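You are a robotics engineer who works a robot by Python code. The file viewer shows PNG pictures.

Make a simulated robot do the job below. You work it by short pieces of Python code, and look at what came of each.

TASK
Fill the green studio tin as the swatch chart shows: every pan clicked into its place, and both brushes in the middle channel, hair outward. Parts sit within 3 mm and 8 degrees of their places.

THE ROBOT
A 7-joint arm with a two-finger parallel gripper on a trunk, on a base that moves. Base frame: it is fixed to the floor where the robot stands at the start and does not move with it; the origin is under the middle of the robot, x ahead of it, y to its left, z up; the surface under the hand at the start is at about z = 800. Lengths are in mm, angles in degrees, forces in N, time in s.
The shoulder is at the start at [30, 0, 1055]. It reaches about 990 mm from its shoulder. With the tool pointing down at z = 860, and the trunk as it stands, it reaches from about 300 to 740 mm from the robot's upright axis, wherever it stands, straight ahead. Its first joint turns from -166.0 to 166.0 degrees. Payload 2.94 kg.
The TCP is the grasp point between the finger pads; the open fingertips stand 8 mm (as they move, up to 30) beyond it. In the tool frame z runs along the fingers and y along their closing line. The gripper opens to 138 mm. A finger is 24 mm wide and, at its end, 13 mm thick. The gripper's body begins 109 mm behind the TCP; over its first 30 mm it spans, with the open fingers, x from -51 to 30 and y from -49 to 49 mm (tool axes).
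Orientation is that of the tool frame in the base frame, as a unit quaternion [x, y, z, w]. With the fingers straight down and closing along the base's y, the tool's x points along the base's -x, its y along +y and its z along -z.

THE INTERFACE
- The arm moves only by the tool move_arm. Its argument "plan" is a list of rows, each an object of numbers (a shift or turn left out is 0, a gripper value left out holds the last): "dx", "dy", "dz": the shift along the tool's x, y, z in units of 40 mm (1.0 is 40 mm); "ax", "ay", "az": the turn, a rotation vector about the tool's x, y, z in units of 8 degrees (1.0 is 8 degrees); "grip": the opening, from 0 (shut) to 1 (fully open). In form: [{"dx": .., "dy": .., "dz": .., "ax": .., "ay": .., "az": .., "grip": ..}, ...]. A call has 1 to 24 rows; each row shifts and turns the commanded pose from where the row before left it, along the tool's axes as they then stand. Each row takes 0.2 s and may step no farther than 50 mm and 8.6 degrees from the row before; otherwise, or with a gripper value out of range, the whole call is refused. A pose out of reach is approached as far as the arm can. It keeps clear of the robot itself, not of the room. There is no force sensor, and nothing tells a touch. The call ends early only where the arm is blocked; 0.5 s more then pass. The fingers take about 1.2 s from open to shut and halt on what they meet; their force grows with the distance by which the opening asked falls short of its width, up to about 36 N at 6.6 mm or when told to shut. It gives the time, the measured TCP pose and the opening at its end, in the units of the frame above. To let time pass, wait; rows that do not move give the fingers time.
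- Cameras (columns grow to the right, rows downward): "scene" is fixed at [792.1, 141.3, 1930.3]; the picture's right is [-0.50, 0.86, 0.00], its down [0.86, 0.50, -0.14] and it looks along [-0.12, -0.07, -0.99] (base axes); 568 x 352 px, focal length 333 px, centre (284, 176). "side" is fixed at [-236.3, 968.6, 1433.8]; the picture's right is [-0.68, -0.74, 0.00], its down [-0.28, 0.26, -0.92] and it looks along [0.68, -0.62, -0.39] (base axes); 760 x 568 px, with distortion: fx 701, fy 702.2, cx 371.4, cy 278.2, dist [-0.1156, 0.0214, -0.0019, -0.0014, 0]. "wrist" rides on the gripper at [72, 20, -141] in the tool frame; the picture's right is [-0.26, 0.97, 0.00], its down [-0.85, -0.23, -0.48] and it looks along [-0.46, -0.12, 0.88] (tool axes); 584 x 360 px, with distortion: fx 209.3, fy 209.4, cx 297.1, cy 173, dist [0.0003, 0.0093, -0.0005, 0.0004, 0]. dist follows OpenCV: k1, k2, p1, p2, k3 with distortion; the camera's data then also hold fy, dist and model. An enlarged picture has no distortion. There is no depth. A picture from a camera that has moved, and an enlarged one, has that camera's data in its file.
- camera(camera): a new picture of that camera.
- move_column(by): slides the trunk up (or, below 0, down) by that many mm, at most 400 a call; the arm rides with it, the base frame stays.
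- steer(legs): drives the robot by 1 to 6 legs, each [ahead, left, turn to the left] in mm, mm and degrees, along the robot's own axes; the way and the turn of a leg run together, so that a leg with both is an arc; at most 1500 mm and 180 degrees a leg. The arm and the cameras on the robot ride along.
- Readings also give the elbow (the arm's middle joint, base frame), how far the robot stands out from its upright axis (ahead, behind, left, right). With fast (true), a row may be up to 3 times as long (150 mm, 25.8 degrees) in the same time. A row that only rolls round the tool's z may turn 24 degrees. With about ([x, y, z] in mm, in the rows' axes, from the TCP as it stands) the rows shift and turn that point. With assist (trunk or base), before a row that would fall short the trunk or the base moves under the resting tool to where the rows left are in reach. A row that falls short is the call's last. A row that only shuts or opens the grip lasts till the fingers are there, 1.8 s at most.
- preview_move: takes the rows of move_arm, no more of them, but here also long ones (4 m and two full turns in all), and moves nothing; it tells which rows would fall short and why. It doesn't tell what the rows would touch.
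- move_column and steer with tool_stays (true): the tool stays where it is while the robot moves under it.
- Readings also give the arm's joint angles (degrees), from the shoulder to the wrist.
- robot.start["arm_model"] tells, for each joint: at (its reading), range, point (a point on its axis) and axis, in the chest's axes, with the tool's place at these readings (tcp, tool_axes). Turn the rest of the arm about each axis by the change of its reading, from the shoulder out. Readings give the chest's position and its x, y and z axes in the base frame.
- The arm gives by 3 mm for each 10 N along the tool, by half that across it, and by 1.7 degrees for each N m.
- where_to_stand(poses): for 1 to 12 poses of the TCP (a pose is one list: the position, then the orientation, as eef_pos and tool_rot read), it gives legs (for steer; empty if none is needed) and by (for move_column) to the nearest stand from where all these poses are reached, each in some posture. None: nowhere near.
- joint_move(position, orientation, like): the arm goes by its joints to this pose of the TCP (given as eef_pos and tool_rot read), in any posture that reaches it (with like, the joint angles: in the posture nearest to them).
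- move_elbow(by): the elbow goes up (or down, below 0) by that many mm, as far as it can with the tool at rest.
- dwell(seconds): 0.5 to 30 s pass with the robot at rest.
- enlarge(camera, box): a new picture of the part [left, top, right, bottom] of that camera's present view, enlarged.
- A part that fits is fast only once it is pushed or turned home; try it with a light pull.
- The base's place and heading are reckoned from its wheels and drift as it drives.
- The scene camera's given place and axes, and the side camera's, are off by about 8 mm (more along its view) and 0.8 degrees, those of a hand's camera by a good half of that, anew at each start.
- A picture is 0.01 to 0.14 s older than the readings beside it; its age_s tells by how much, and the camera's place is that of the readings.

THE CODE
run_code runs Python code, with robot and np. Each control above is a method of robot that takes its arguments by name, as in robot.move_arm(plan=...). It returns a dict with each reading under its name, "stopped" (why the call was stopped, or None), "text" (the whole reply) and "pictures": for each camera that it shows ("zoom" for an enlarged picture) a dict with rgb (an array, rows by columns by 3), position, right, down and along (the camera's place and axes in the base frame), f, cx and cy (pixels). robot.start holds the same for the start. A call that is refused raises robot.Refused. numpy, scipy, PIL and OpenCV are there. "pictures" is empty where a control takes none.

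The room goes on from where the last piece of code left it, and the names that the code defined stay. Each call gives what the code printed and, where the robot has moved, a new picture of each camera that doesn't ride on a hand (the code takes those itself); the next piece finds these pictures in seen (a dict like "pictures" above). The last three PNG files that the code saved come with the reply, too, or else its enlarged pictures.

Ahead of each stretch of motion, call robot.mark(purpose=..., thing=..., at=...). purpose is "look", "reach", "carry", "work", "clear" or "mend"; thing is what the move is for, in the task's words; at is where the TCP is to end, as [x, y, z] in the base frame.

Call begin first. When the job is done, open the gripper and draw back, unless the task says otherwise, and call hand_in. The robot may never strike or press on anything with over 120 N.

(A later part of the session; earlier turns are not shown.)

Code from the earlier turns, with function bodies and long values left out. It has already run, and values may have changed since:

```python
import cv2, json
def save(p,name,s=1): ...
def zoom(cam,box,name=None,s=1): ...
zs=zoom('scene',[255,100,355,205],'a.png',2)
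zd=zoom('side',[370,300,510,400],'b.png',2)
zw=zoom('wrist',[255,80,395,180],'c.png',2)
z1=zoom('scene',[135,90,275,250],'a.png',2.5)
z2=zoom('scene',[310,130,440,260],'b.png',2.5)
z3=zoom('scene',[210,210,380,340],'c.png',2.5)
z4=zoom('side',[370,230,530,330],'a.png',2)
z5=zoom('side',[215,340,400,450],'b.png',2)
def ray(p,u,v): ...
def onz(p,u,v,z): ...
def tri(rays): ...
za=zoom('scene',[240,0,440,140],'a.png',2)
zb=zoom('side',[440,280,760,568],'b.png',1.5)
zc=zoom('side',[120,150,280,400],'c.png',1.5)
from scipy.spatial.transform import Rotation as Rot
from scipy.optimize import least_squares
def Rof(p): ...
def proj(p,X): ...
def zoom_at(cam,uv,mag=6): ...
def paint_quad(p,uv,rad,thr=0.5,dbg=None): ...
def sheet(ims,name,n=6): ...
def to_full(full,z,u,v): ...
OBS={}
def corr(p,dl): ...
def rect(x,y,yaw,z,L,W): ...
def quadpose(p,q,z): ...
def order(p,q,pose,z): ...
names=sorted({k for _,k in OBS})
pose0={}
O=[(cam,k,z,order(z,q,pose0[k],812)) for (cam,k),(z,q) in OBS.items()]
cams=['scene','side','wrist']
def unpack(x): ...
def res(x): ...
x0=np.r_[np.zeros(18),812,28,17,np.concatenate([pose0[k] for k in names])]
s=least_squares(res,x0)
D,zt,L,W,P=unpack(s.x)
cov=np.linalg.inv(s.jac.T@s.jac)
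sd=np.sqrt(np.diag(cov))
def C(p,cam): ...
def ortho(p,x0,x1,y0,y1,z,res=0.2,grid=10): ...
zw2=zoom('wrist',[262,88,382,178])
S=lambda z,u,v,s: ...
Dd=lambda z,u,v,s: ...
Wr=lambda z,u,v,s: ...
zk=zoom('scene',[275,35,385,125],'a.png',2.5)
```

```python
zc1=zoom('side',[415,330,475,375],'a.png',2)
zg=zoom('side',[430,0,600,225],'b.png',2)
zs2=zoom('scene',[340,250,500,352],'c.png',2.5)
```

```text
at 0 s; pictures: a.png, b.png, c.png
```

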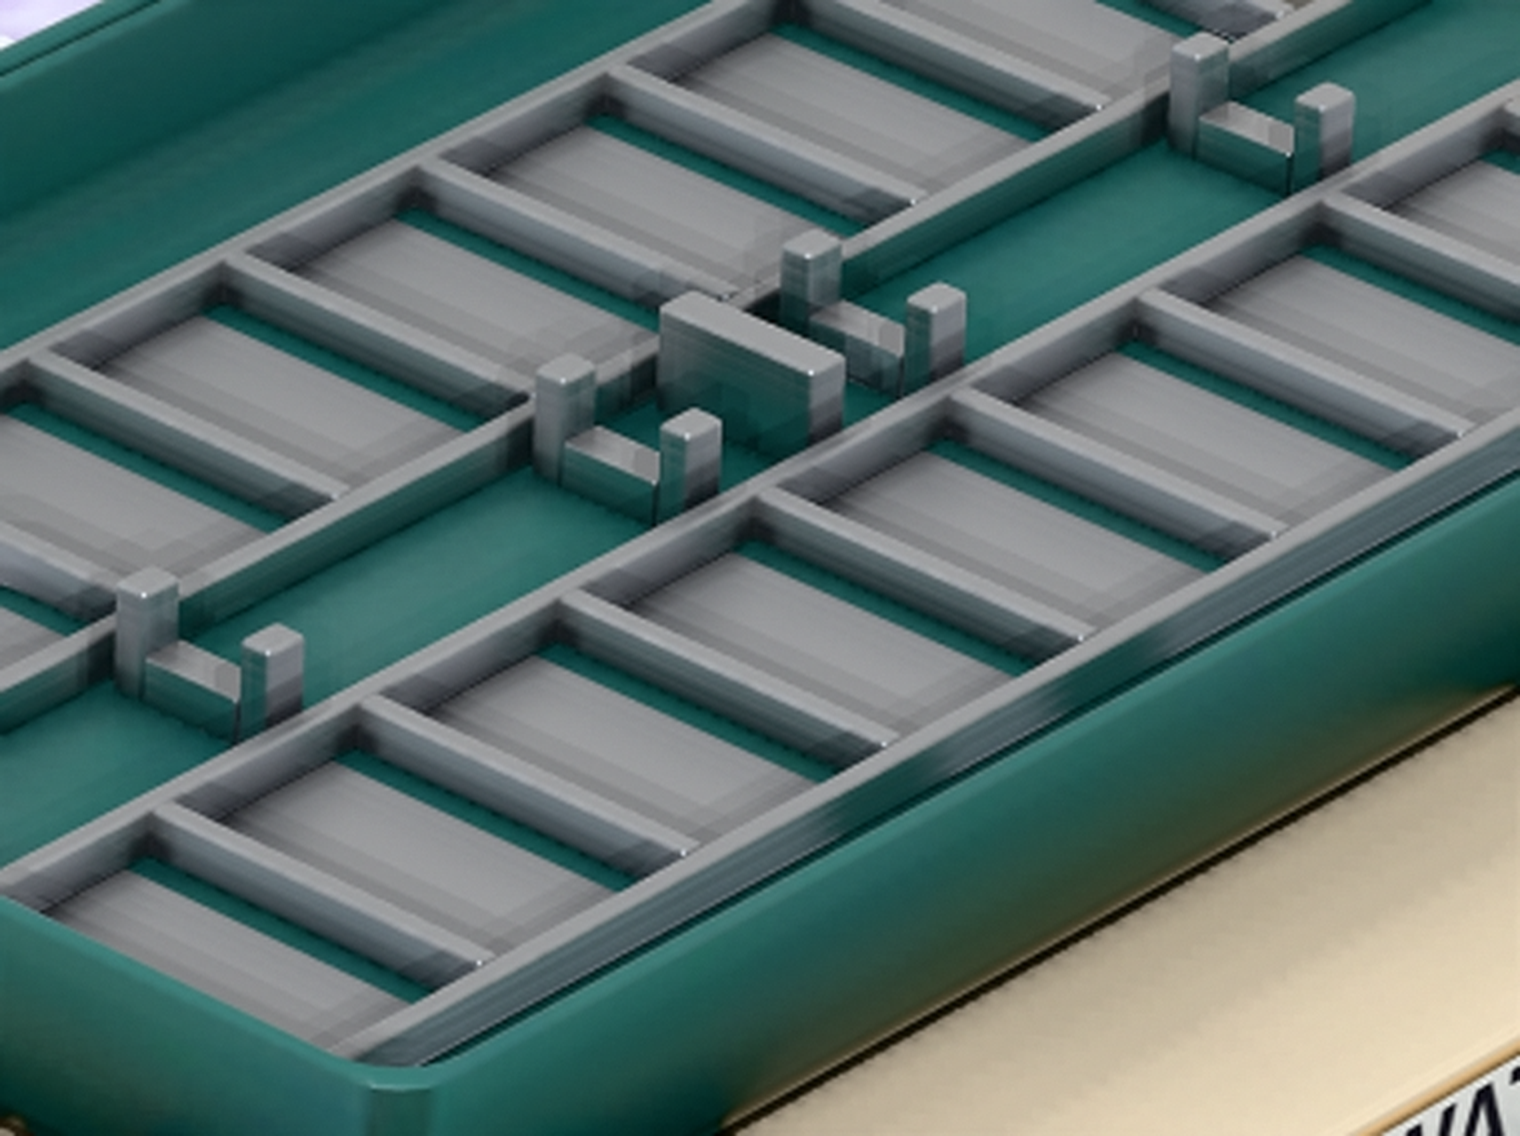

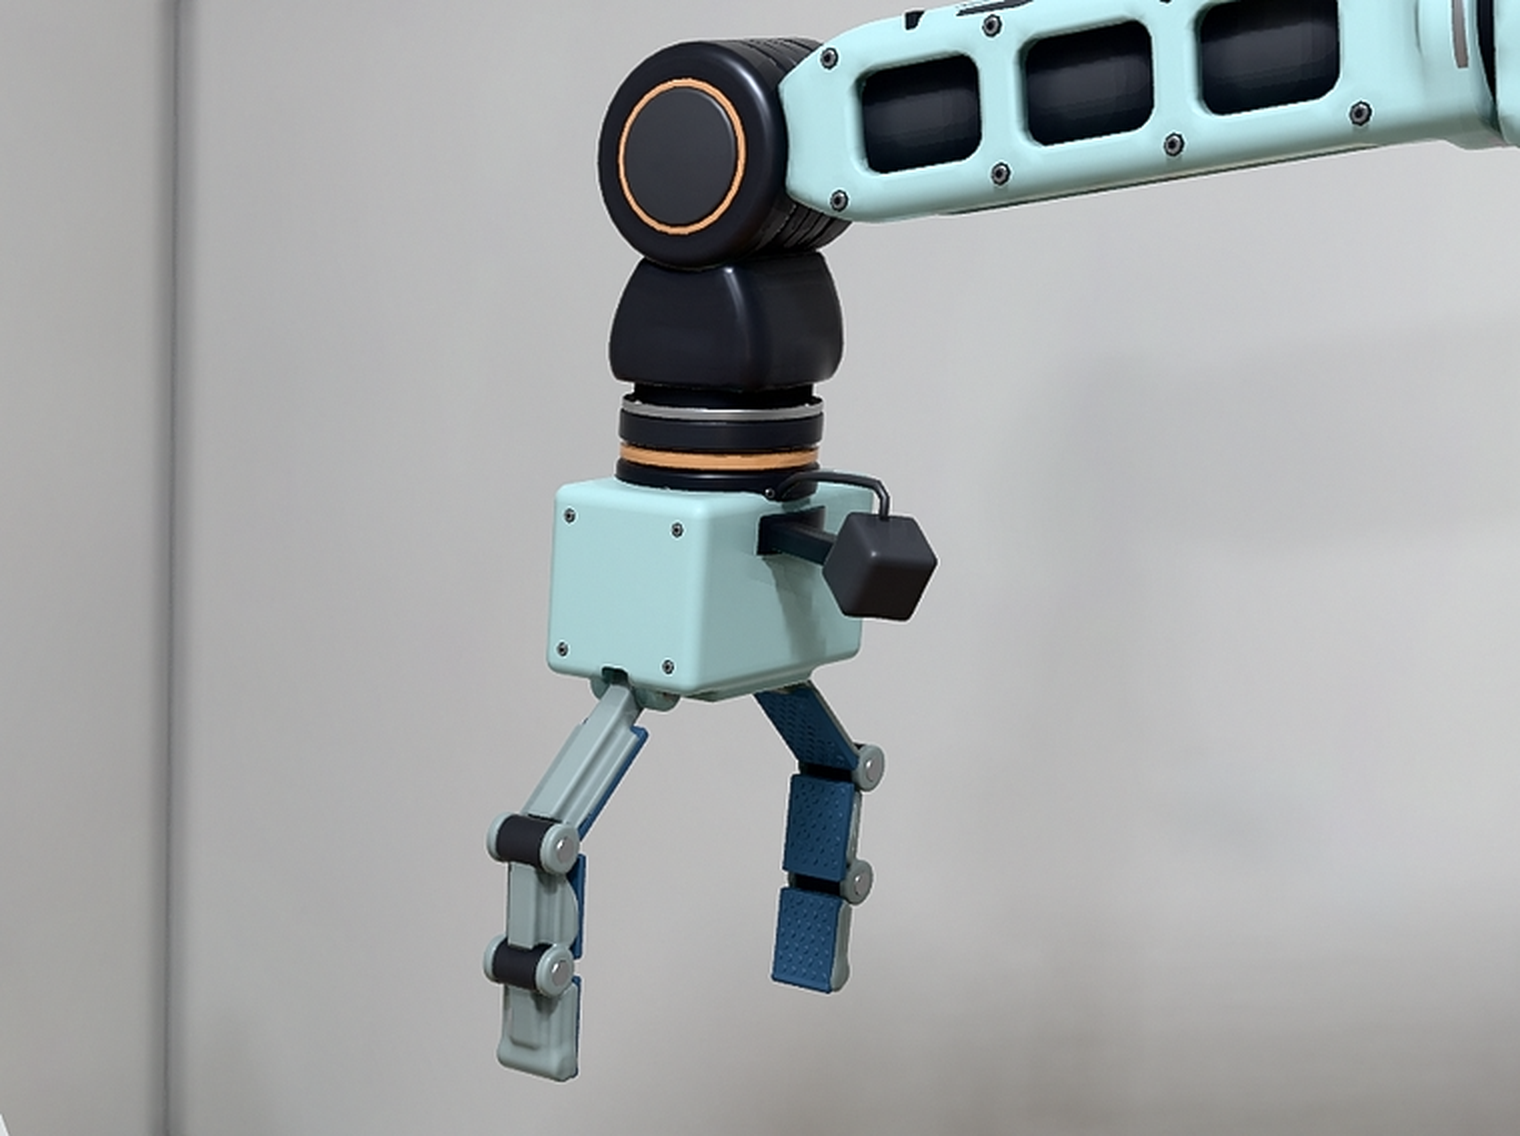

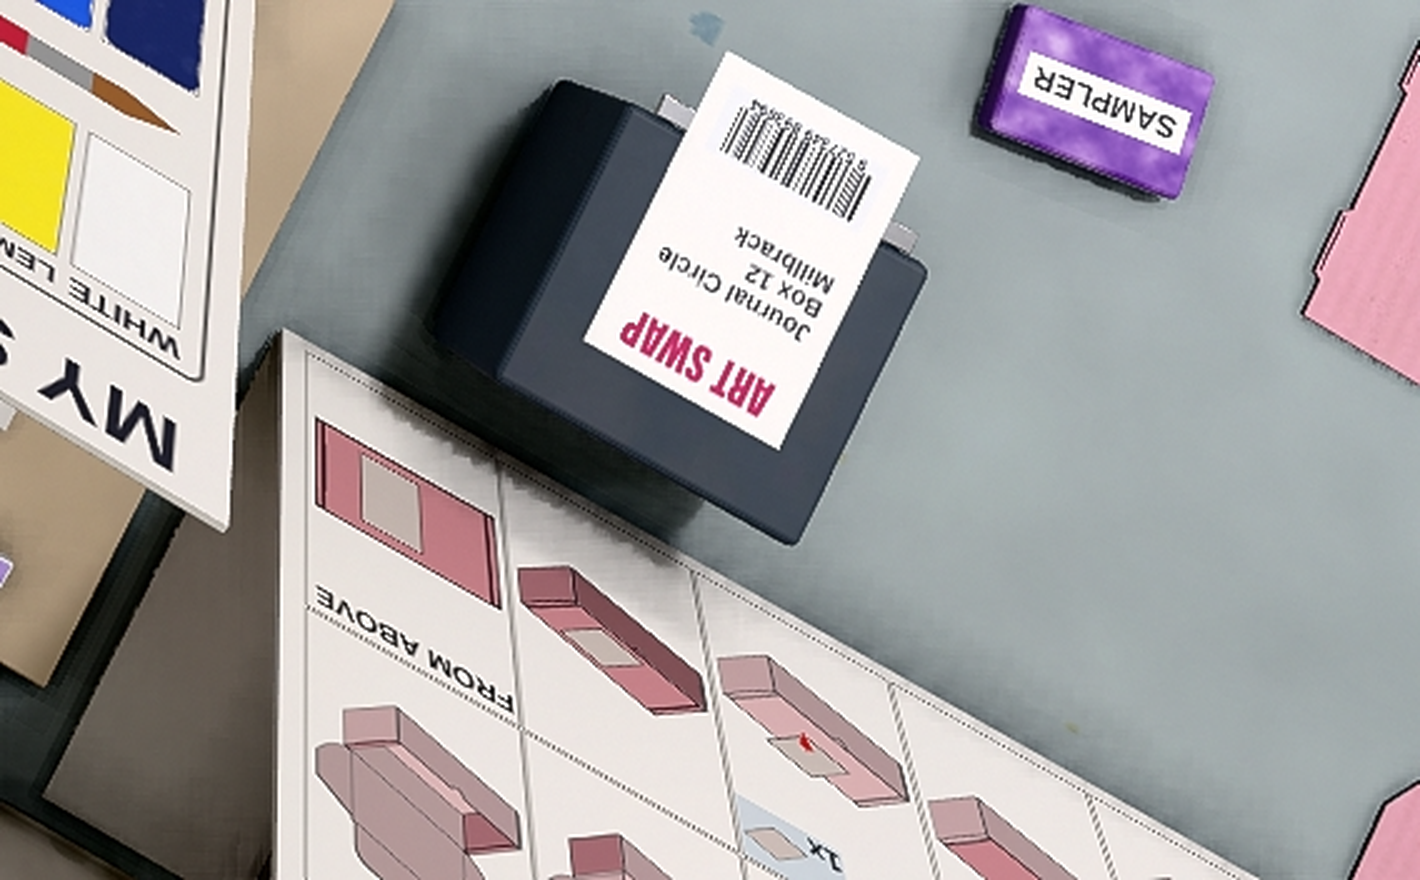

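```python
def onplane(r,n,c):
    o,d=r; n=np.array(n,float); return o+d*(c-n@o)/(n@d)
ty=np.radians(1.15); TX=np.array([np.cos(ty),np.sin(ty),0]); TY=np.array([-np.sin(ty),np.cos(ty),0]); TC=np.array([521.55,72.4,0])
tl=lambda P:np.array([(P-TC)@TX,(P-TC)@TY,P[2]])
# centre block: +y face at ty=+2
for nm,uv,off in (('blk top far',(662,307),2),('blk top near',(810,373),2),('blk bottom',(735,435),2),('post top near',(683,436),16.3),('post top far',(563,378),16.3),('saddle l',(567,447),16.3),('saddle r',(657,484),16.3),('floor',(563,488),16.3),('floor',(150,700),63.7),('post',(146,593),63.7)):
    print(nm,tl(onplane(Dd(zc1,*uv,2),TY,TC@TY+off)))
# plate corner (-y edge at well centre -7.5)
for nm,uv,off in (('plate corner',(738,543),44.8-7.5),('plate corner',(925,447),22.4-7.5),('rail corner',(762,490),44.8-10.2)):
    print(nm,tl(onplane(Dd(zc1,*uv,2),TY,TC@TY+off)))
print('wall top',tl(tri([Dd(zd,1455,372,2),Wr(zw,168,312,2)])[0]),tl(tri([Dd(zd,652,812,2),Wr(zw,915,100,2)])[0]),tl(tri([Dd(zd,935,173,2),Wr(zw,292,668,2)])[0]))
# sign 2: right edge in the plane y=c
b=onz(C(zs2,'scene'),284/2.5,331/2.5,792); print('sign2 bottom',b,'base end',onz(C(zs2,'scene'),47/2.5,797/2.5,790))
print('sign2 top',onplane(Dd(zc,226,213,1.5),[0,1,0],b[1]),onplane(Dd(zc,410,705,1.5),[0,1,0],b[1]))
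print('printer',tri([S(zs2,500,375,2.5),Dd(zc,330,676,1.5)]),tri([S(zs2,630,105,2.5),Dd(zc,452,748,1.5)]))
T0=np.array(robot.start['eef_pos'])
print('tips',onplane(Dd(zg,830,992,2),[0,1,0],T0[1]-69)-T0,onplane(Dd(zg,773,981,2),[0,1,0],T0[1]-69)-T0,onplane(Dd(zg,578,1075,2),[0,1,0],T0[1]+69)-T0)
print('body',tri([S(zk,805,308,2.5),Dd(zg,556,490,2)])[0]-T0,tri([S(zk,760,410,2.5),Dd(zg,549,664,2)])[0]-T0,tri([S(zk,922,75,2.5),Dd(zg,702,506,2)])[0]-T0)
for nm,uv in (('wrist c',(681,157)),('wrist bot',(690,265)),('wrist l',(598,160)),('fore bot',(860,222)),('fore top',(850,28))): print(nm,onplane(Dd(zg,*uv,2),[0,1,0],T0[1]+38)-T0)
for nm,uv in (('cam',(880,567)),('cam r',(938,565)),('cam t',(900,515)),('cam b',(900,620))): print(nm,onplane(Dd(zg,*uv,2),[0,1,0],T0[1]+20)-T0)
for nm,uv in (('kn1',(562,849)),('kn2',(556,971))): print(nm,onplane(Dd(zg,*uv,2),[1,0,0],T0[0]-15)-T0)
print('shelf',onplane(Dd(zb,531,465,1.5),[0,1,0],-300),onplane(Dd(zb,492,778,1.5),[0,1,0],-300),onplane(Dd(zb,634,104,1.5),[0,1,0],-344))
```

```text
blk top far [  6.86   2.   812.61]
blk top near [ -7.59   2.   812.48]
blk bottom [ -0.66   2.   804.59]
post top near [ -7.32  16.3  812.48]
post top far [  4.38  16.3  812.91]
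saddle l [  3.76  16.3  807.33]
saddle r [ -5.02  16.3  807.57]
floor [  4.    16.3  803.76]
floor [  2.97  63.7  804.78]
post [  3.62  63.7  813.39]
plate corner [-29.96  37.3  820.35]
plate corner [-28.98  14.9  819.31]
rail corner [-29.8   34.6  823.59]
wall top [ -61.79 -106.24  819.29] [-60.55 109.32 817.84] [  60.24 -108.49  816.79]
sign2 bottom [853.45 496.36 792.  ] base end [1046.78  500.59  790.  ]
sign2 top [1009.57  496.36 1052.39] [862.78 496.36 805.9 ]
printer (array([825.34, 550.63, 858.5 ]), [1.5, 1.5]) (array([716.62, 543.63, 859.93]), [1.8, 1.8])
tips [-13.92 -69.   -13.31] [ 10.19 -69.   -14.19] [-11.66  69.   -14.35]
body [ 35.21  39.06 164.41] [ 34.65  37.62 108.91] [-21.19  36.01 165.1 ]
wrist c [ -6.43  38.   267.  ]
wrist bot [-12.37  38.   236.24]
wrist l [ 24.99  38.   265.12]
fore bot [-71.95  38.   251.3 ]
fore top [-63.14  38.   303.66]
cam [-77.26  20.   151.06]
cam r [-97.44  20.   153.93]
cam t [-82.66  20.   167.11]
cam b [-86.    20.   136.17]
kn1 [-15.    88.2   64.56]
kn2 [-15.    87.84  25.02]
shelf [ 445.04 -300.    429.19] [ 444.86 -300.     84.79] [ 419.82 -344.    761.86]
at 0 s; pictures: none, as the robot has not moved
```

```python
R0=Rot.from_quat(robot.start['tool_rot']).as_matrix()
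def mark_pts(z,pts,s=2,col=(255,0,0)):
    im=cv2.resize(z['rgb'],None,fx=s,fy=s,interpolation=cv2.INTER_CUBIC)
    for u,v in proj(z,pts): cv2.circle(im,(int(round((u+.5)*s-.5)),int(round((v+.5)*s-.5))),3,col,1)
    return im
tips=np.array([T0+R0@np.array([x,y,8]) for y in (-69.05,69.05) for x in (-12,12)])
zf1=zoom_at('wrist',(200,200),5); zf2=zoom_at('wrist',(395,165),5)
save(np.vstack([mark_pts(C(zf1,'wrist'),tips),mark_pts(C(zf2,'wrist'),tips)]),'a.png')
zf3=zoom_at('side',(500,175),6); save(mark_pts(C(zf3,'side'),tips),'b.png')
zf4=zoom_at('scene',(322,70),6); save(mark_pts(C(zf4,'scene'),tips,2.5),'c.png')
for nm,uv in (('plate corner',(738,543)),('plate corner',(925,447)),('rail corner',(762,490))):
    print(nm,tl(onplane(Dd(zc1,*uv,2),TX,TC@TX-10.8)))
print('pan h',[onplane(Dd(zd,472,v,2),[1,0,0],458.0) for v in (946,1001)],[onplane(Dd(z5,737,v,2),[1,0,0],500.6) for v in (837,881)])
```

```text
plate corner [-10.8   13.64 803.8 ]
plate corner [-10.8   -8.09 803.61]
rail corner [-10.8   11.07 807.28]
pan h [array([458.  , 223.65, 811.87]), array([458.  , 223.37, 801.77])] [array([500.6 , 425.27, 800.08]), array([500.6 , 425.79, 790.31])]
at 0 s; pictures: a.png, b.png, c.png
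```

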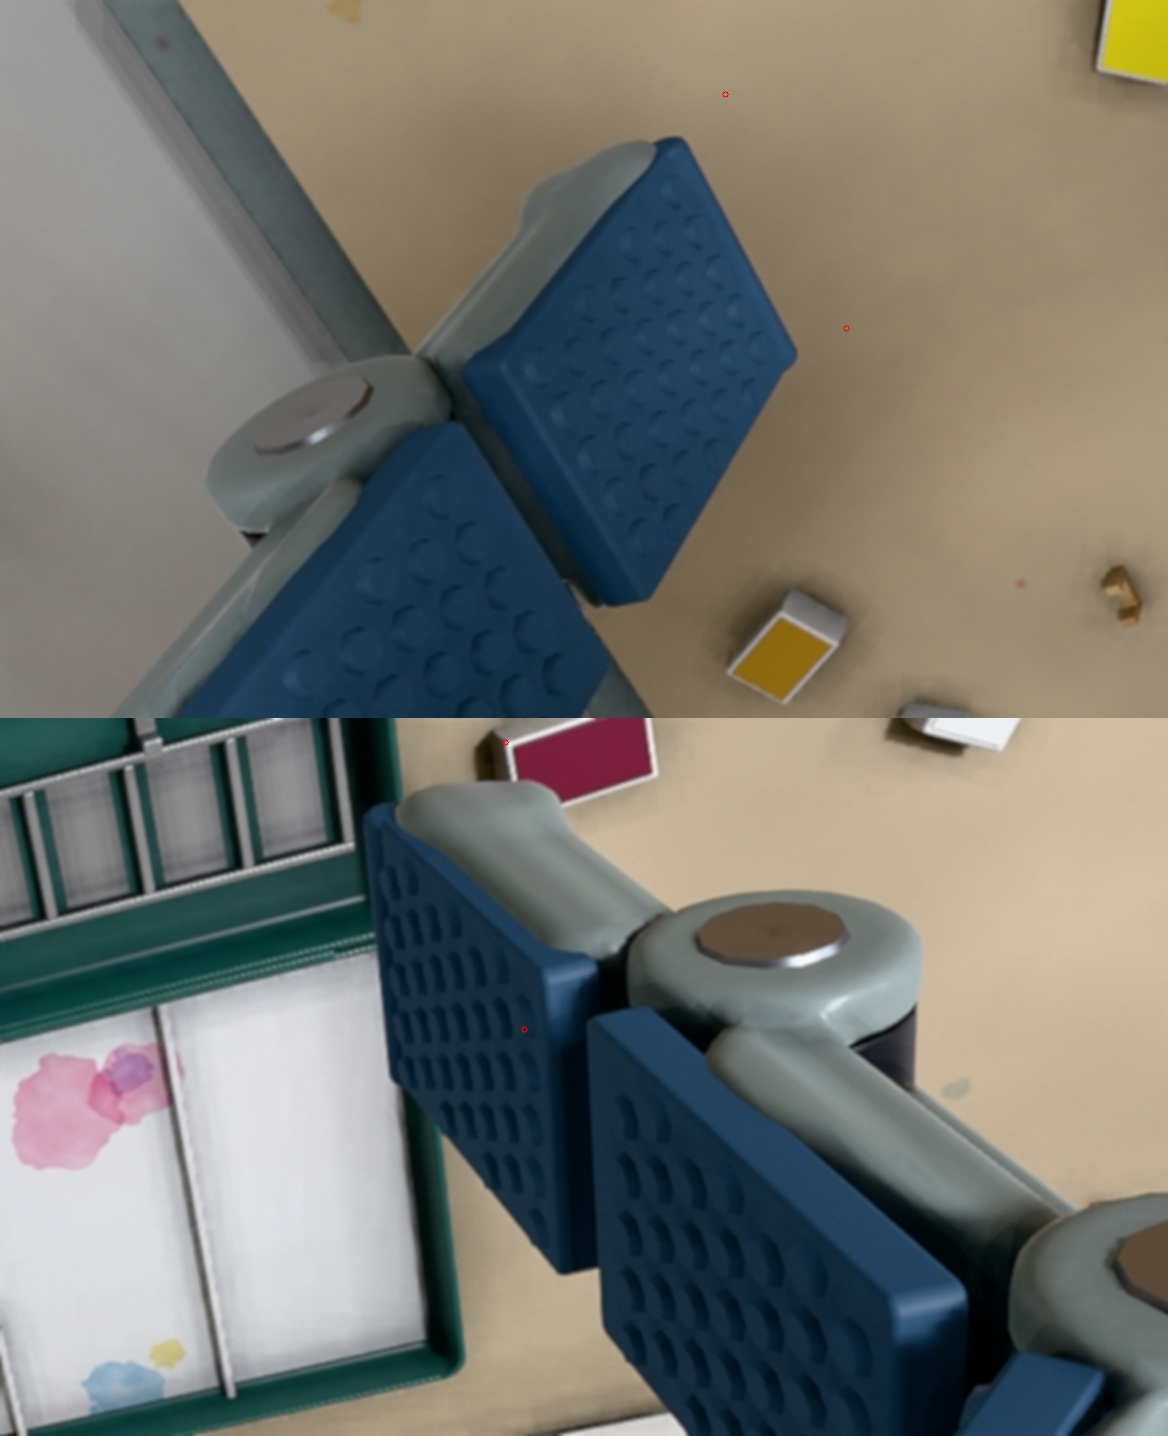

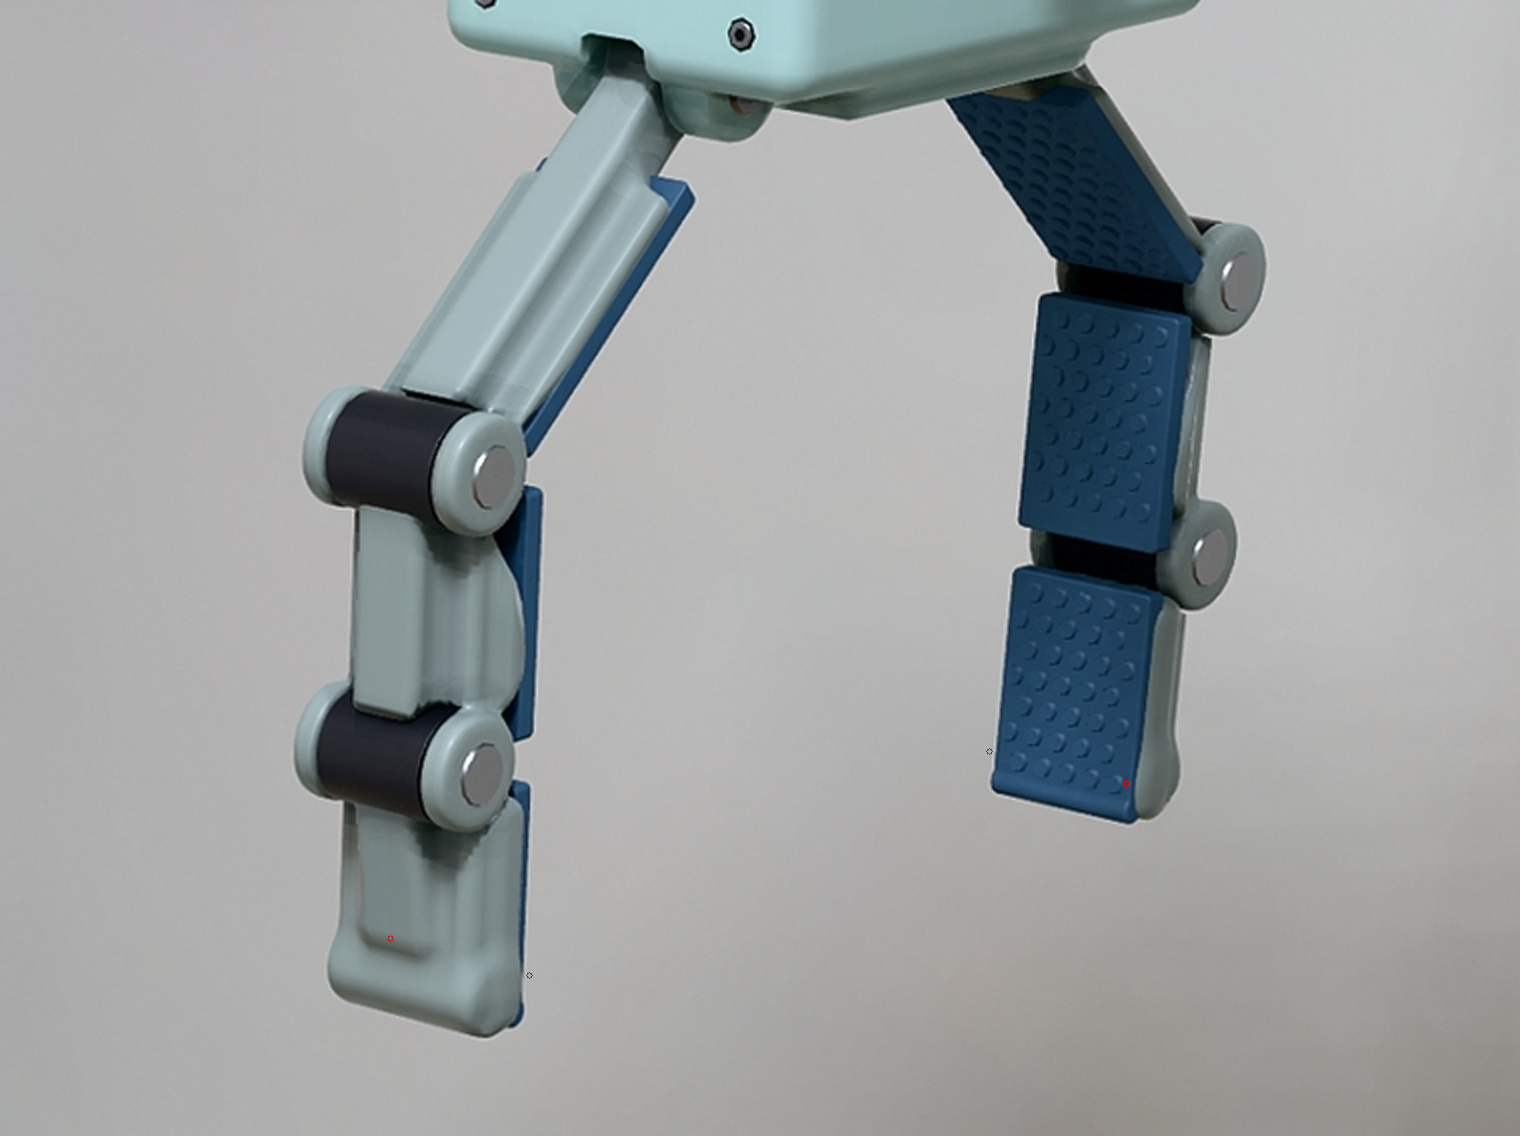

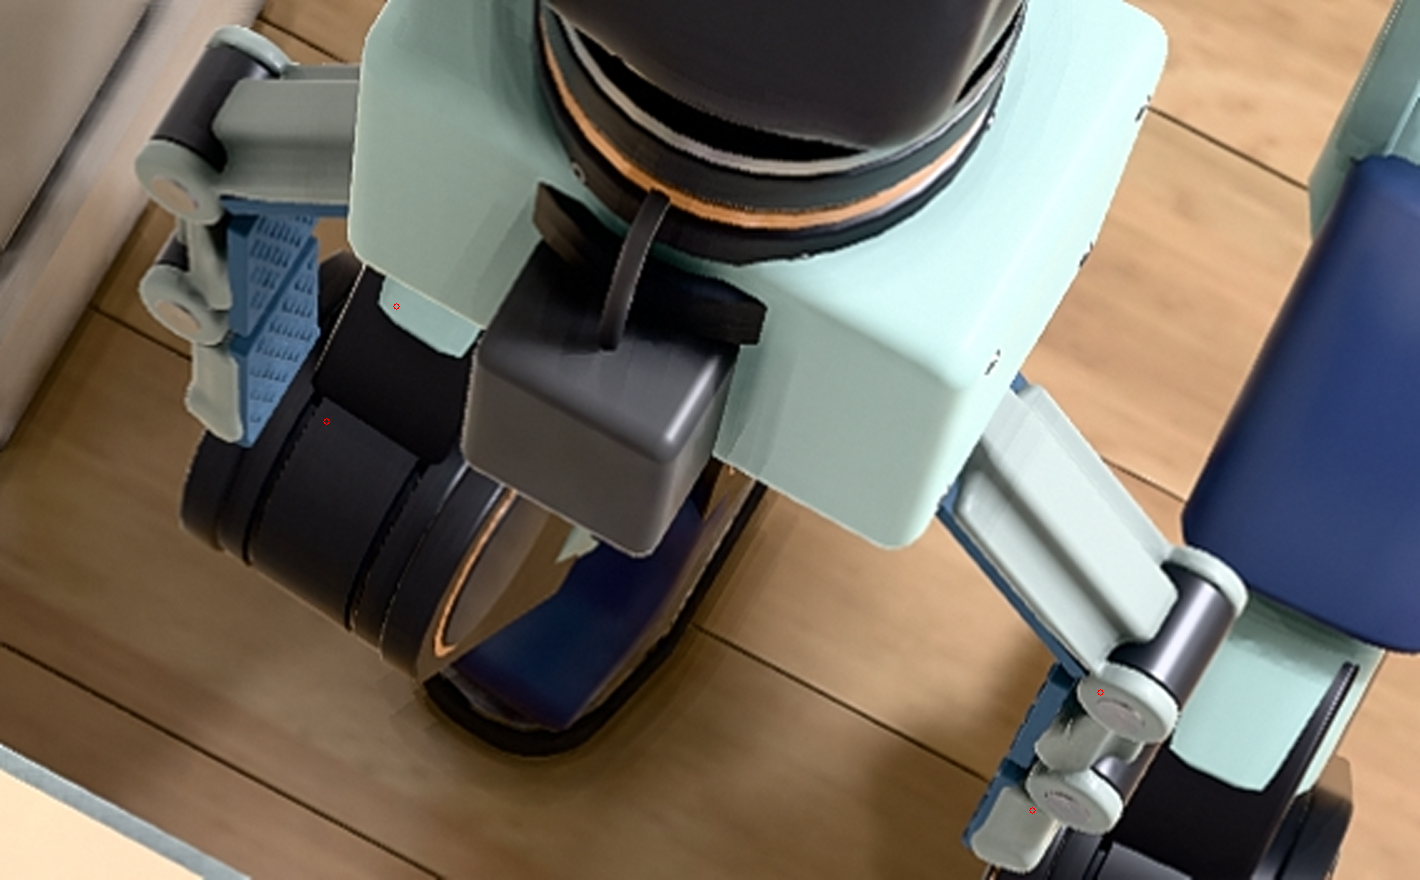

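```python
# gripper features: (cam, zoom, scale, uv, kind, sx, sy)
GF=[('side',zf3,2,(493,475),'k1',1,1),('side',zf3,2,(484,774),'k2',1,1),('side',zf3,2,(1240,281),'k1',1,-1),('side',zf3,2,(1212,557),'k2',1,-1),
    ('side',zf3,2,(993,790),'t',-1,-1),('side',zf3,2,(1132,821),'t',1,-1),
    ('wrist',zf1,2,(312,412),'k2',1,-1),('wrist',zf1,2,(680,138),'t',1,-1),('wrist',zf1,2,(797,357),'t',-1,-1),
    ('wrist',zf2,2,(771,214),'k2',1,1),('wrist',zf2,2,(368,92),'t',1,1),('wrist',zf2,2,(393,362),'t',-1,1),
    ('scene',zf4,2.5,(172,192),'k1',-1,-1),('scene',zf4,2.5,(177,319),'k2',-1,-1),('scene',zf4,2.5,(1120,713),'k1',-1,1),('scene',zf4,2.5,(1066,805),'k2',-1,1),
    ('scene',zf4,2.5,(248,443),'t',-1,-1),('scene',zf4,2.5,(318,332),'t',1,-1),('scene',zf4,2.5,(963,840),'t',-1,1)]
for kind,sx,sy in (('k2',1,1),('k2',1,-1),('t',1,-1),('t',-1,-1),('t',-1,1)):
    rs=[ray(C(z,c),(uv[0]+.5)/s-.5,(uv[1]+.5)/s-.5) for c,z,s,uv,k,a,b in GF if (k,a,b)==(kind,sx,sy)]
    X,e=tri(rs); print(kind,sx,sy,R0.T@(X-T0),e)
def res2(x):
    r=list(res(x[:-12])); Dl=unpack(x)[0]; g=x[-12:]
    sh={'k1':g[0:3],'k2':g[3:6],'t':g[6:9]}; Rg=R0@Rot.from_rotvec(np.radians(g[9:12])).as_matrix()
    for c,z,s,uv,k,sx,sy in GF:
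        X=T0+Rg@(sh[k]*[sx,sy,1]); r+=list((proj(corr(z,Dl[c]),X)[0]-((np.array(uv)+.5)/s-.5))/1.5)
    r+=[(g[8]-8)/0.7]+list(g[9:12]/0.15)
    return np.array(r)
s2=least_squares(res2,np.r_[s.x if hasattr(s,'x') else x0,14,82,-63,14,82,-23,12,69,8,0,0,0])
D2,zt2,L2,W2,P2=unpack(s2.x); print(D2,zt2,L2,W2,s2.cost,s2.x[-12:]); print(s2.fun[-42:].reshape(-1,2).T)
print(P2['violet'],P2['scarlet'])
```

```text
k2 1 1 [  6.91  74.78 -20.11] [0.1, 0.1]
k2 1 -1 [  7.21 -93.17 -20.47] [0.2, 0.2]
t 1 -1 [  5.45 -80.44  17.32] [0.6, 0.3, 0.3]
t -1 -1 [-18.7  -80.39  17.21] [0.3, 0.4, 0.3]
t -1 1 [-18.96  61.13  16.76] [0.0, 0.0]
{'scene': array([-0.7 , -0.11, -0.05,  6.02, -3.52,  7.48]), 'side': array([ 0.08,  0.44,  0.46, -1.2 , -3.96,  0.24]), 'wrist': array([  0.02,  -0.06,  -0.4 ,   7.53,  -4.27, -11.45])} 822.7444401832632 27.14173834508308 16.193903671393844 58.58911912180951 [ 13.28  84.35 -68.47  13.54  83.04 -28.28  12.05  69.8    8.39   0.01   0.06   0.02]
[[ 0.25  0.29  0.05 -0.15 -0.77 -1.32 -0.54 -0.18 -0.06 -0.3   0.14  0.47  0.12  0.23  0.27 -0.04  0.09  0.21 -0.07  0.56  0.41]
 [ 0.1   0.03  0.04  0.69 -0.69 -0.27  0.15 -0.56 -0.14  0.15  0.29 -0.49 -0.17 -0.68 -0.07  0.3   0.73 -0.55  0.18  0.04  0.15]]
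[466.67 218.17  -5.47] [ 915.66 -230.31   23.99]
at 0 s; pictures: none, as the robot has not moved
```

```python
def res(x):
    Dl,zt,L,W,P=unpack(x); r=[]
    for cam,k,z,q in O:
        e=proj(corr(z,Dl[cam]),rect(*P[k],zt,L,W))-q
        m=e.mean(0); r+=list(m/0.25)+list((e-m).ravel()/1.0)
    for c,(sa,sp) in zip(cams,((.6,(8,8,16)),(.6,(8,8,16)),(.35,(6,6,12)))):
        r+=list(Dl[c][:3]/sa)+list(Dl[c][3:]/np.array(sp))
    return np.array(r)
sol=least_squares(res2,s2.x); D,zt,L,W,P=unpack(sol.x); print(D,zt,L,W,sol.cost,sol.x[-12:])
def room():
    G={}
    G['ctR']=tri([S(z3,180,88,2.5),Dd(zc,1061,66,1.5)])[0]; G['ctL']=tri([S(z3,1177,687,2.5),Dd(zc,454,199,1.5)])[0]
    G['cbL']=tri([S(z3,1199,249,2.5),Dd(z5,72,342,2)])[0]; G['cbR']=tri([S(z1,996,508,2.5),Dd(z4,209,757,2)])[0]
    G['cbaseL']=tri([S(z3,1005,607,2.5),Dd(zc,473,622,1.5)])[0]
    zb_=zt-10
    sp=lambda z,u,v,h:onz(C(z,'scene'),u/2.5,v/2.5,h)
    G['cbaseR']=sp(z3,246,152,zb_+2)
    G['s2b']=sp(zs2,284,331,zb_-8); G['s2base']=sp(zs2,47,797,zb_-10); G['s2t']=onplane(Dd(zc,226,213,1.5),[0,1,0],G['s2b'][1]+3)
    G['boardBR']=sp(z1,326,656,zb_); G['boardBL']=sp(z3,1035,808,zb_); G['boardFL']=sp(z2,1038,281,zb_)
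    G['tableBR']=sp(z1,254,700,zb_-12); G['tableFR']=onz(C(zb,'side'),634/1.5,72/1.5,zb_-12)
    G['tableFL']=onz(C(z5,'side'),1519/2,828/2,zb_-12)
    G['shelf']=onplane(Dd(zb,531,465,1.5),[0,1,0],-290)
    G['printer1']=tri([S(zs2,500,375,2.5),Dd(zc,330,676,1.5)])[0]; G['printer2']=tri([S(zs2,630,105,2.5),Dd(zc,452,748,1.5)])[0]
    G['redtip']=sp(z1,551,751,zb_+4); G['redend']=sp(z1,692,808,zb_+4); G['gtip']=sp(z2,888,530,zb_+4); G['gend']=sp(z2,700,494,zb_+4); G['white']=sp(z2,644,354,zt)
    return G
G=room()
for k,v in G.items(): print(k,v)
for k in names: print(k,P[k])
tf=lambda X:R0.T@(X-T0)
print('cube2',[tf(onplane(S(zf4,u,v,2.5),[0,0,1],T0[2]+h)) for u,v,h in ((668,445,165),(640,555,140),(465,460,140),(478,350,165))])
print('body',tf(tri([S(zf4,965,385,2.5),Dd(zg,556,490,2)])[0]),tf(tri([S(zf4,900,548,2.5),Dd(zg,549,664,2)])[0]),tf(tri([S(zf4,1160,35,2.5),Dd(zg,702,506,2)])[0]))
for nm,uv in (('wrist c',(681,157)),('wrist bot',(690,265)),('wrist l',(598,160)),('fore bot',(860,222)),('fore top',(850,28))): print(nm,tf(onplane(Dd(zg,*uv,2),[0,1,0],T0[1]+33)))
for nm,uv in (('neck l',(619,430)),('neck r',(824,425)),('h l',(608,360)),('h r',(844,345))): print(nm,tf(onplane(Dd(zg,*uv,2),[.6,-.8,0],T0@[.6,-.8,0])))
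for nm,uv in (('cam',(880,567)),('cam r',(938,565)),('cam t',(900,515)),('cam b',(900,620))): print(nm,tf(onplane(Dd(zg,*uv,2),[0,1,0],T0[1]+28)))
zf5=zoom('scene',[290,0,385,59],'a.png',2.5)
```

```text
{'scene': array([-0.7 , -0.11, -0.05,  5.75, -2.9 ,  4.27]), 'side': array([ 0.08,  0.44,  0.46, -1.88, -3.9 , -3.81]), 'wrist': array([  0.03,  -0.06,  -0.41,   7.58,  -4.08, -12.42])} 822.2204184422367 27.230914792176698 16.247294865150025 48.92815431249653 [ 13.33  84.63 -69.13  13.59  83.33 -28.8   12.09  70.06   8.04   0.     0.05   0.02]
ctR [ 883.43    2.42 1077.42]
ctL [ 884.58  425.35 1078.55]
cbL [732.16 425.59 817.15]
cbR [730.96   5.15 816.82]
cbaseL [924.79 425.76 814.12]
cbaseR [924.51   3.35 814.22]
s2b [842.71 501.38 804.22]
s2base [1034.15  505.58  802.22]
s2t [ 989.67  504.38 1064.26]
boardBR [1012.8  -299.49  812.22]
boardBL [997.75 482.99 812.22]
boardFL [416.99 471.47 812.22]
tableBR [1059.73 -327.54  800.22]
tableFR [ 417.13 -331.31  800.22]
tableFL [405.47 309.87 800.22]
shelf [ 439.74 -290.    442.63]
printer1 [814.88 555.18 869.9 ]
printer2 [707.2  548.23 871.32]
redtip [ 991.45 -149.99  816.22]
redend [977.45 -59.09 816.22]
gtip [564.84 463.3  816.22]
gend [595.66 375.43 816.22]
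white [550.02 317.78 822.22]
black [763.74 -27.99 -89.86]
brown [ 829.39 -116.39  -40.56]
cobalt [899.8 -36.   52.8]
dgreen [ 908.42 -165.05  -32.18]
grey [664.89 429.19  65.49]
lemon [545.87 -84.82 -28.83]
lilac [974.01 434.28  90.02]
lime [972.48 156.61  19.62]
maroon [546.18 231.7  -84.71]
navy [ 894.98 -112.02  -14.95]
ochre [ 707.8  -252.74  -55.04]
orange [ 757.66 -230.05  -27.  ]
pblue [496.31 429.98 -67.62]
pink [966.3   87.79   1.3 ]
scarlet [ 917.2  -231.18   24.  ]
turq [ 615.21 -244.96  -58.85]
violet [466.71 218.77  -5.47]
cube2 [array([ -54.14,   16.41, -164.97]), array([ -58.89,   17.49, -139.97]), array([ -59.09,  -10.65, -140.02]), array([ -55.32,  -12.53, -165.03])]
body [ -29.     47.04 -171.61] [ -28.46   46.07 -116.49] [  27.39   45.85 -172.19]
wrist c [   2.51   33.55 -272.5 ]
wrist bot [   8.49   33.48 -241.55]
wrist l [ -29.1    33.54 -270.61]
fore bot [  68.44   33.51 -256.71]
fore top [  59.57   33.62 -309.39]
neck l [ -25.5    19.5  -188.49]
neck r [  25.93  -19.07 -191.16]
h l [ -29.31   22.4  -210.08]
h r [  29.26  -21.52 -215.67]
cam [  82.38   28.32 -158.31]
cam r [ 102.39   28.32 -161.16]
cam t [  87.73   28.35 -174.23]
cam b [  91.04   28.29 -143.54]
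at 0 s; pictures: a.png
```

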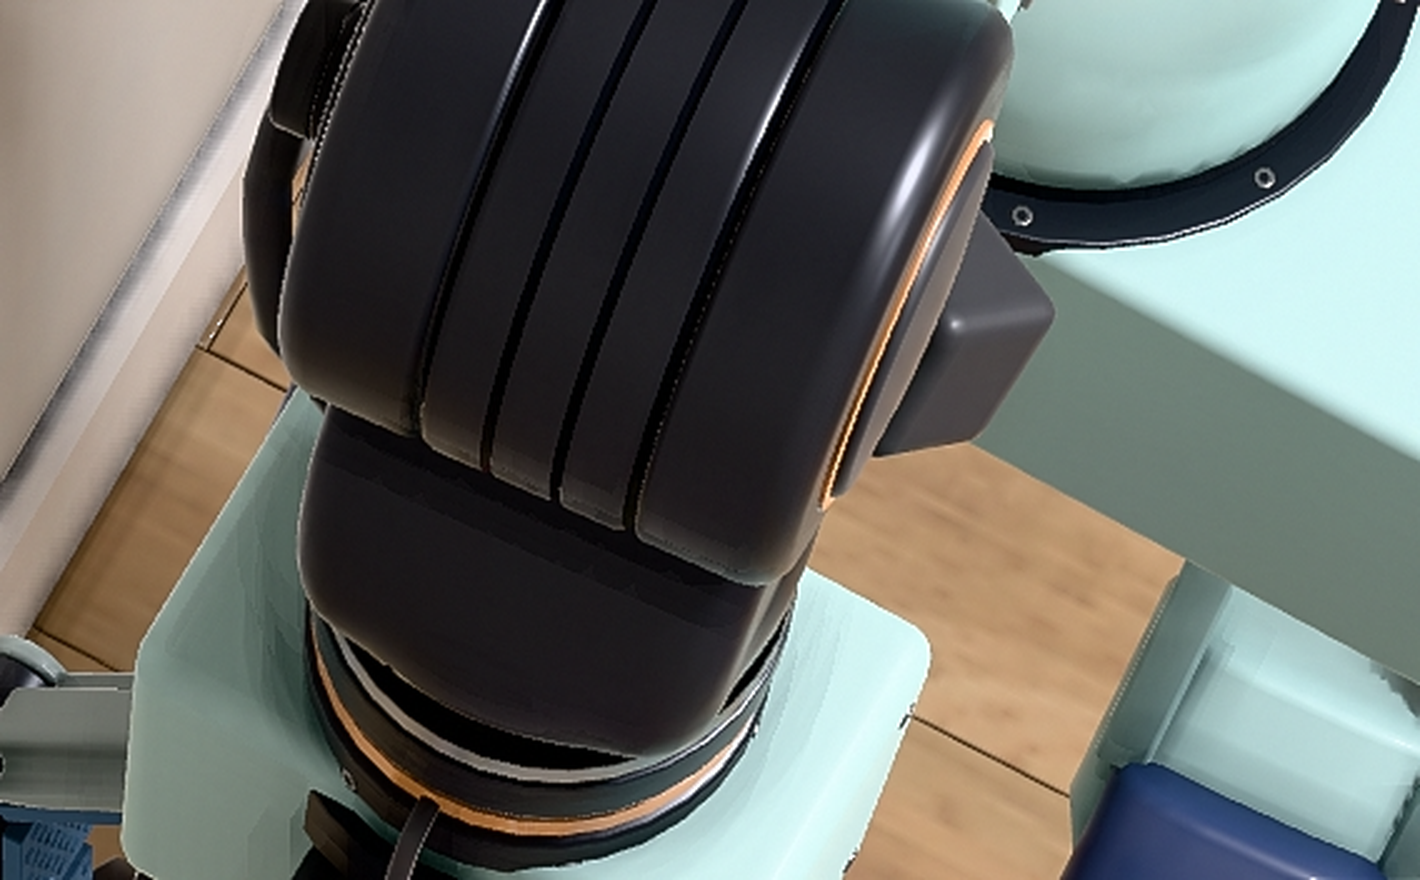

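```python
AM=robot.start['arm_model']; JA=np.array(AM['at']); JP=np.array(AM['point']); JX=np.array(AM['axis']); JX/=np.linalg.norm(JX,axis=1)[:,None]; JR=np.array(AM['range'])
TCP0=np.array(AM['tcp']); TA0=Rot.from_matrix(np.array(AM['tool_axes']).T).as_matrix()
def rodr(a,t):
    K=np.array([[0,-a[2],a[1]],[a[2],0,-a[0]],[-a[1],a[0],0]]); return np.eye(3)+np.sin(t)*K+(1-np.cos(t))*K@K
def fk(q,chest=(0,0,1055),head=0):
    R=rodr([0,0,1],np.radians(head)); t=np.array(chest,float); pts=[];axs=[];Rs=[]
    for i in range(7):
        pts.append(R@JP[i]+t); axs.append(R@JX[i])
        Ri=rodr(JX[i],np.radians(q[i]-JA[i])); t=t+R@(JP[i]-Ri@JP[i]); R=R@Ri; Rs.append(R)
    return R@TCP0+t,R@TA0,np.array(pts),np.array(axs)
def ik(p,Rt,q0,chest,head=0,it=80):
    q=np.array(q0,float)
    for _ in range(it):
        t,R,pts,axs=fk(q,chest,head)
        e=np.r_[p-t,300*Rot.from_matrix(Rt@R.T).as_rotvec()]
        if np.linalg.norm(e)<0.05: break
        J=np.vstack([np.cross(axs,t-pts).T,300*axs.T])
        dq=np.degrees(J.T@np.linalg.solve(J@J.T+100*np.eye(6),e)); m=np.abs(dq).max()
        q=np.clip(q+dq*min(1,15/m),JR[:,0],JR[:,1])
    return q,np.linalg.norm(e)
def tipz(w):   # fingertip beyond TCP as a function of the opening (first guess)
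    return np.interp(w,[0,30,60,100,138],[30,29.5,27,20,8])
def boxpts(x,y,z,st=8):
    g=[np.linspace(a,b,max(2,int(np.ceil((b-a)/st))+1)) for a,b in (x,y,z)]
    X=np.stack(np.meshgrid(*g,indexing='ij'),-1).reshape(-1,3)
    on=(X[:,0]==x[0])|(X[:,0]==x[1])|(X[:,1]==y[0])|(X[:,1]==y[1])|(X[:,2]==z[0])|(X[:,2]==z[1]); return X[on]
def cylpts(a,b,r,st=8):
    a,b=np.array(a,float),np.array(b,float); d=b-a; L=np.linalg.norm(d); d/=L
    u=np.cross(d,[1,0,0] if abs(d[0])<.9 else [0,1,0]); u/=np.linalg.norm(u); v=np.cross(d,u)
    th=np.linspace(0,2*np.pi,max(8,int(2*np.pi*r/st)),endpoint=False); ring=r*(np.outer(np.cos(th),u)+np.outer(np.sin(th),v))
    return np.vstack([a+d*s+ring for s in np.linspace(0,L,max(2,int(L/st)+1))]+[a+ring/2,b+ring/2,[a],[b]])
def handpts(w):
    e=tipz(w); h=w/2; Pn=[]
    for s in (1,-1):
        f=[boxpts((-12,12),(h,h+13),(e-32,e),6),boxpts((-12,12),(h,h+18),(e-75,e-38),7),cylpts((-13.6,h+14,e-37),(13.6,h+14,e-37),9.5,5),cylpts((-13.6,h+14,e-77),(13.6,h+14,e-77),9.5,5),cylpts((0,h+12,e-77),(0,28,-112),13)]
        Pn.append(np.vstack(f)*[1,s,1])
    Pn+=[boxpts((-30,30),(-49,49),(-175,-109)),boxpts((-59,-30),(-16,18),(-170,-133)),boxpts((30,103),(5,48),(-176,-140)),cylpts((0,0,-175),(0,0,-200),33),cylpts((0,0,-200),(0,0,-245),38)]
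    return np.vstack(Pn)
def armpts(q,chest,head=0):
    t,R,pts,axs=fk(q,chest,head); w=pts[5]
    return np.vstack([cylpts(w-34*axs[5],w+34*axs[5],33),cylpts(w-axs[4]*20,w-axs[4]*330,40,12),cylpts(pts[3]-50*axs[3],pts[3]+50*axs[3],55,15),cylpts(pts[1],pts[3],55,20)])
def obox(o,ex,ey,ez):
    E=np.array([ex,ey,ez],float); Ln=np.linalg.norm(E,axis=1); return (np.array(o)+E.sum(0)/2,E/Ln[:,None],Ln/2)
def sdf(b,X):
    d=np.abs((X-b[0])@b[1].T)-b[2]; return np.linalg.norm(np.maximum(d,0),axis=1)+np.minimum(d.max(1),0)
e1=(G['ctL']+G['ctR']-G['cbL']-G['cbR'])/2; n1=np.array([e1[2],0,-e1[0]]); n1/=np.linalg.norm(n1)
e2=G['s2t']-G['s2b']; e2[1]=0; n2=np.array([e2[2],0,-e2[0]]); n2/=np.linalg.norm(n2)
ENV={'chart':obox([731.5,3,817],e1*[1,0,1],[0,423,0],n1*4),'cbase':obox([731,3,812],[194,0,0],[0,423,0],[0,0,3]),
     'sign2':obox(G['s2b']*[1,0,1]+[0,501,0],e2,[0,500,0],n2*4),'printer':obox([700,548,800],[120,0,0],[0,110,0],[0,0,75]),
     'wallB':obox([1060,-400,0],[-26,1300,0],[100,2,0],[0,0,2500]),'wallR':obox([-500,-340,0],[1600,12,0],[.75,-100,0],[0,0,2500])}
def clear(X): return {k:round(float(sdf(b,X).min()),1) for k,b in ENV.items()}
ZB=812.2
def toolR(cyaw,tilt=0,roll=0):
    """closing line (tool y) at azimuth cyaw; tilt about tool y (positive: fingers swing toward tool +x); roll about tool x"""
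    return rodr([0,0,1],np.radians(cyaw-90))@np.diag([-1.,1,-1])@rodr([0,1,0],np.radians(tilt))@rodr([1,0,0],np.radians(roll))
print(fk(JA)[0],toolR(90))
qq=JA.copy();qq[3]=2; print(np.linalg.norm(fk(qq)[2][5]-fk(qq)[2][1]))
for a in (2,5,8,10,12,15,20,25,30): qq[3]=a; print(a,np.linalg.norm(fk(qq)[2][5]-fk(qq)[2][1]),end='; ')
def rows_to(p0,Ra,p1,Rb,n=1):
    pass
for x in (700,720,730,735,740,745,750):
    r=robot.preview_move(plan=[{'dx':-(x-438.1)/40,'dy':-39/40,'dz':(1111.9-845)/40}]); print(x,r['text'])
```

```text
[ 438.    39.  1111.5] [[-1.  0.  0.]
 [ 0.  1.  0.]
 [ 0.  0. -1.]]
711.0700404527572
2 711.0700404527572; 5 712.2927589182164; 8 713.0274030358128; 10 713.2457507978611; 12 713.2468792795862; 15 712.8413032027591; 20 711.0801864726793; 25 707.9657549682939; 30 703.5039407278083; 700 every row is in reach
720 every row is in reach
730 every row is in reach
735 every row is in reach
740 every row is in reach
745 would fall short: row 1 (row 1: the arm is stretched; short by 6.0 mm and 0.0 degrees; the last pose is in reach with the trunk moved by 50.0 mm; with assist the robot looks for a place from which the rows are in reach)
750 would fall short: row 1 (row 1: the arm is stretched; short by 12.0 mm and 0.0 degrees; no clear posture reaches the last pose from here; it does with the base 100.0 mm ahead and 0.0 to the left; it does with the tool turned by [0.0, -15.0, 0.0] degrees about the base axes; with assist the robot looks for a place from which the rows are in reach)
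at 0 s; pictures: scene, side
```

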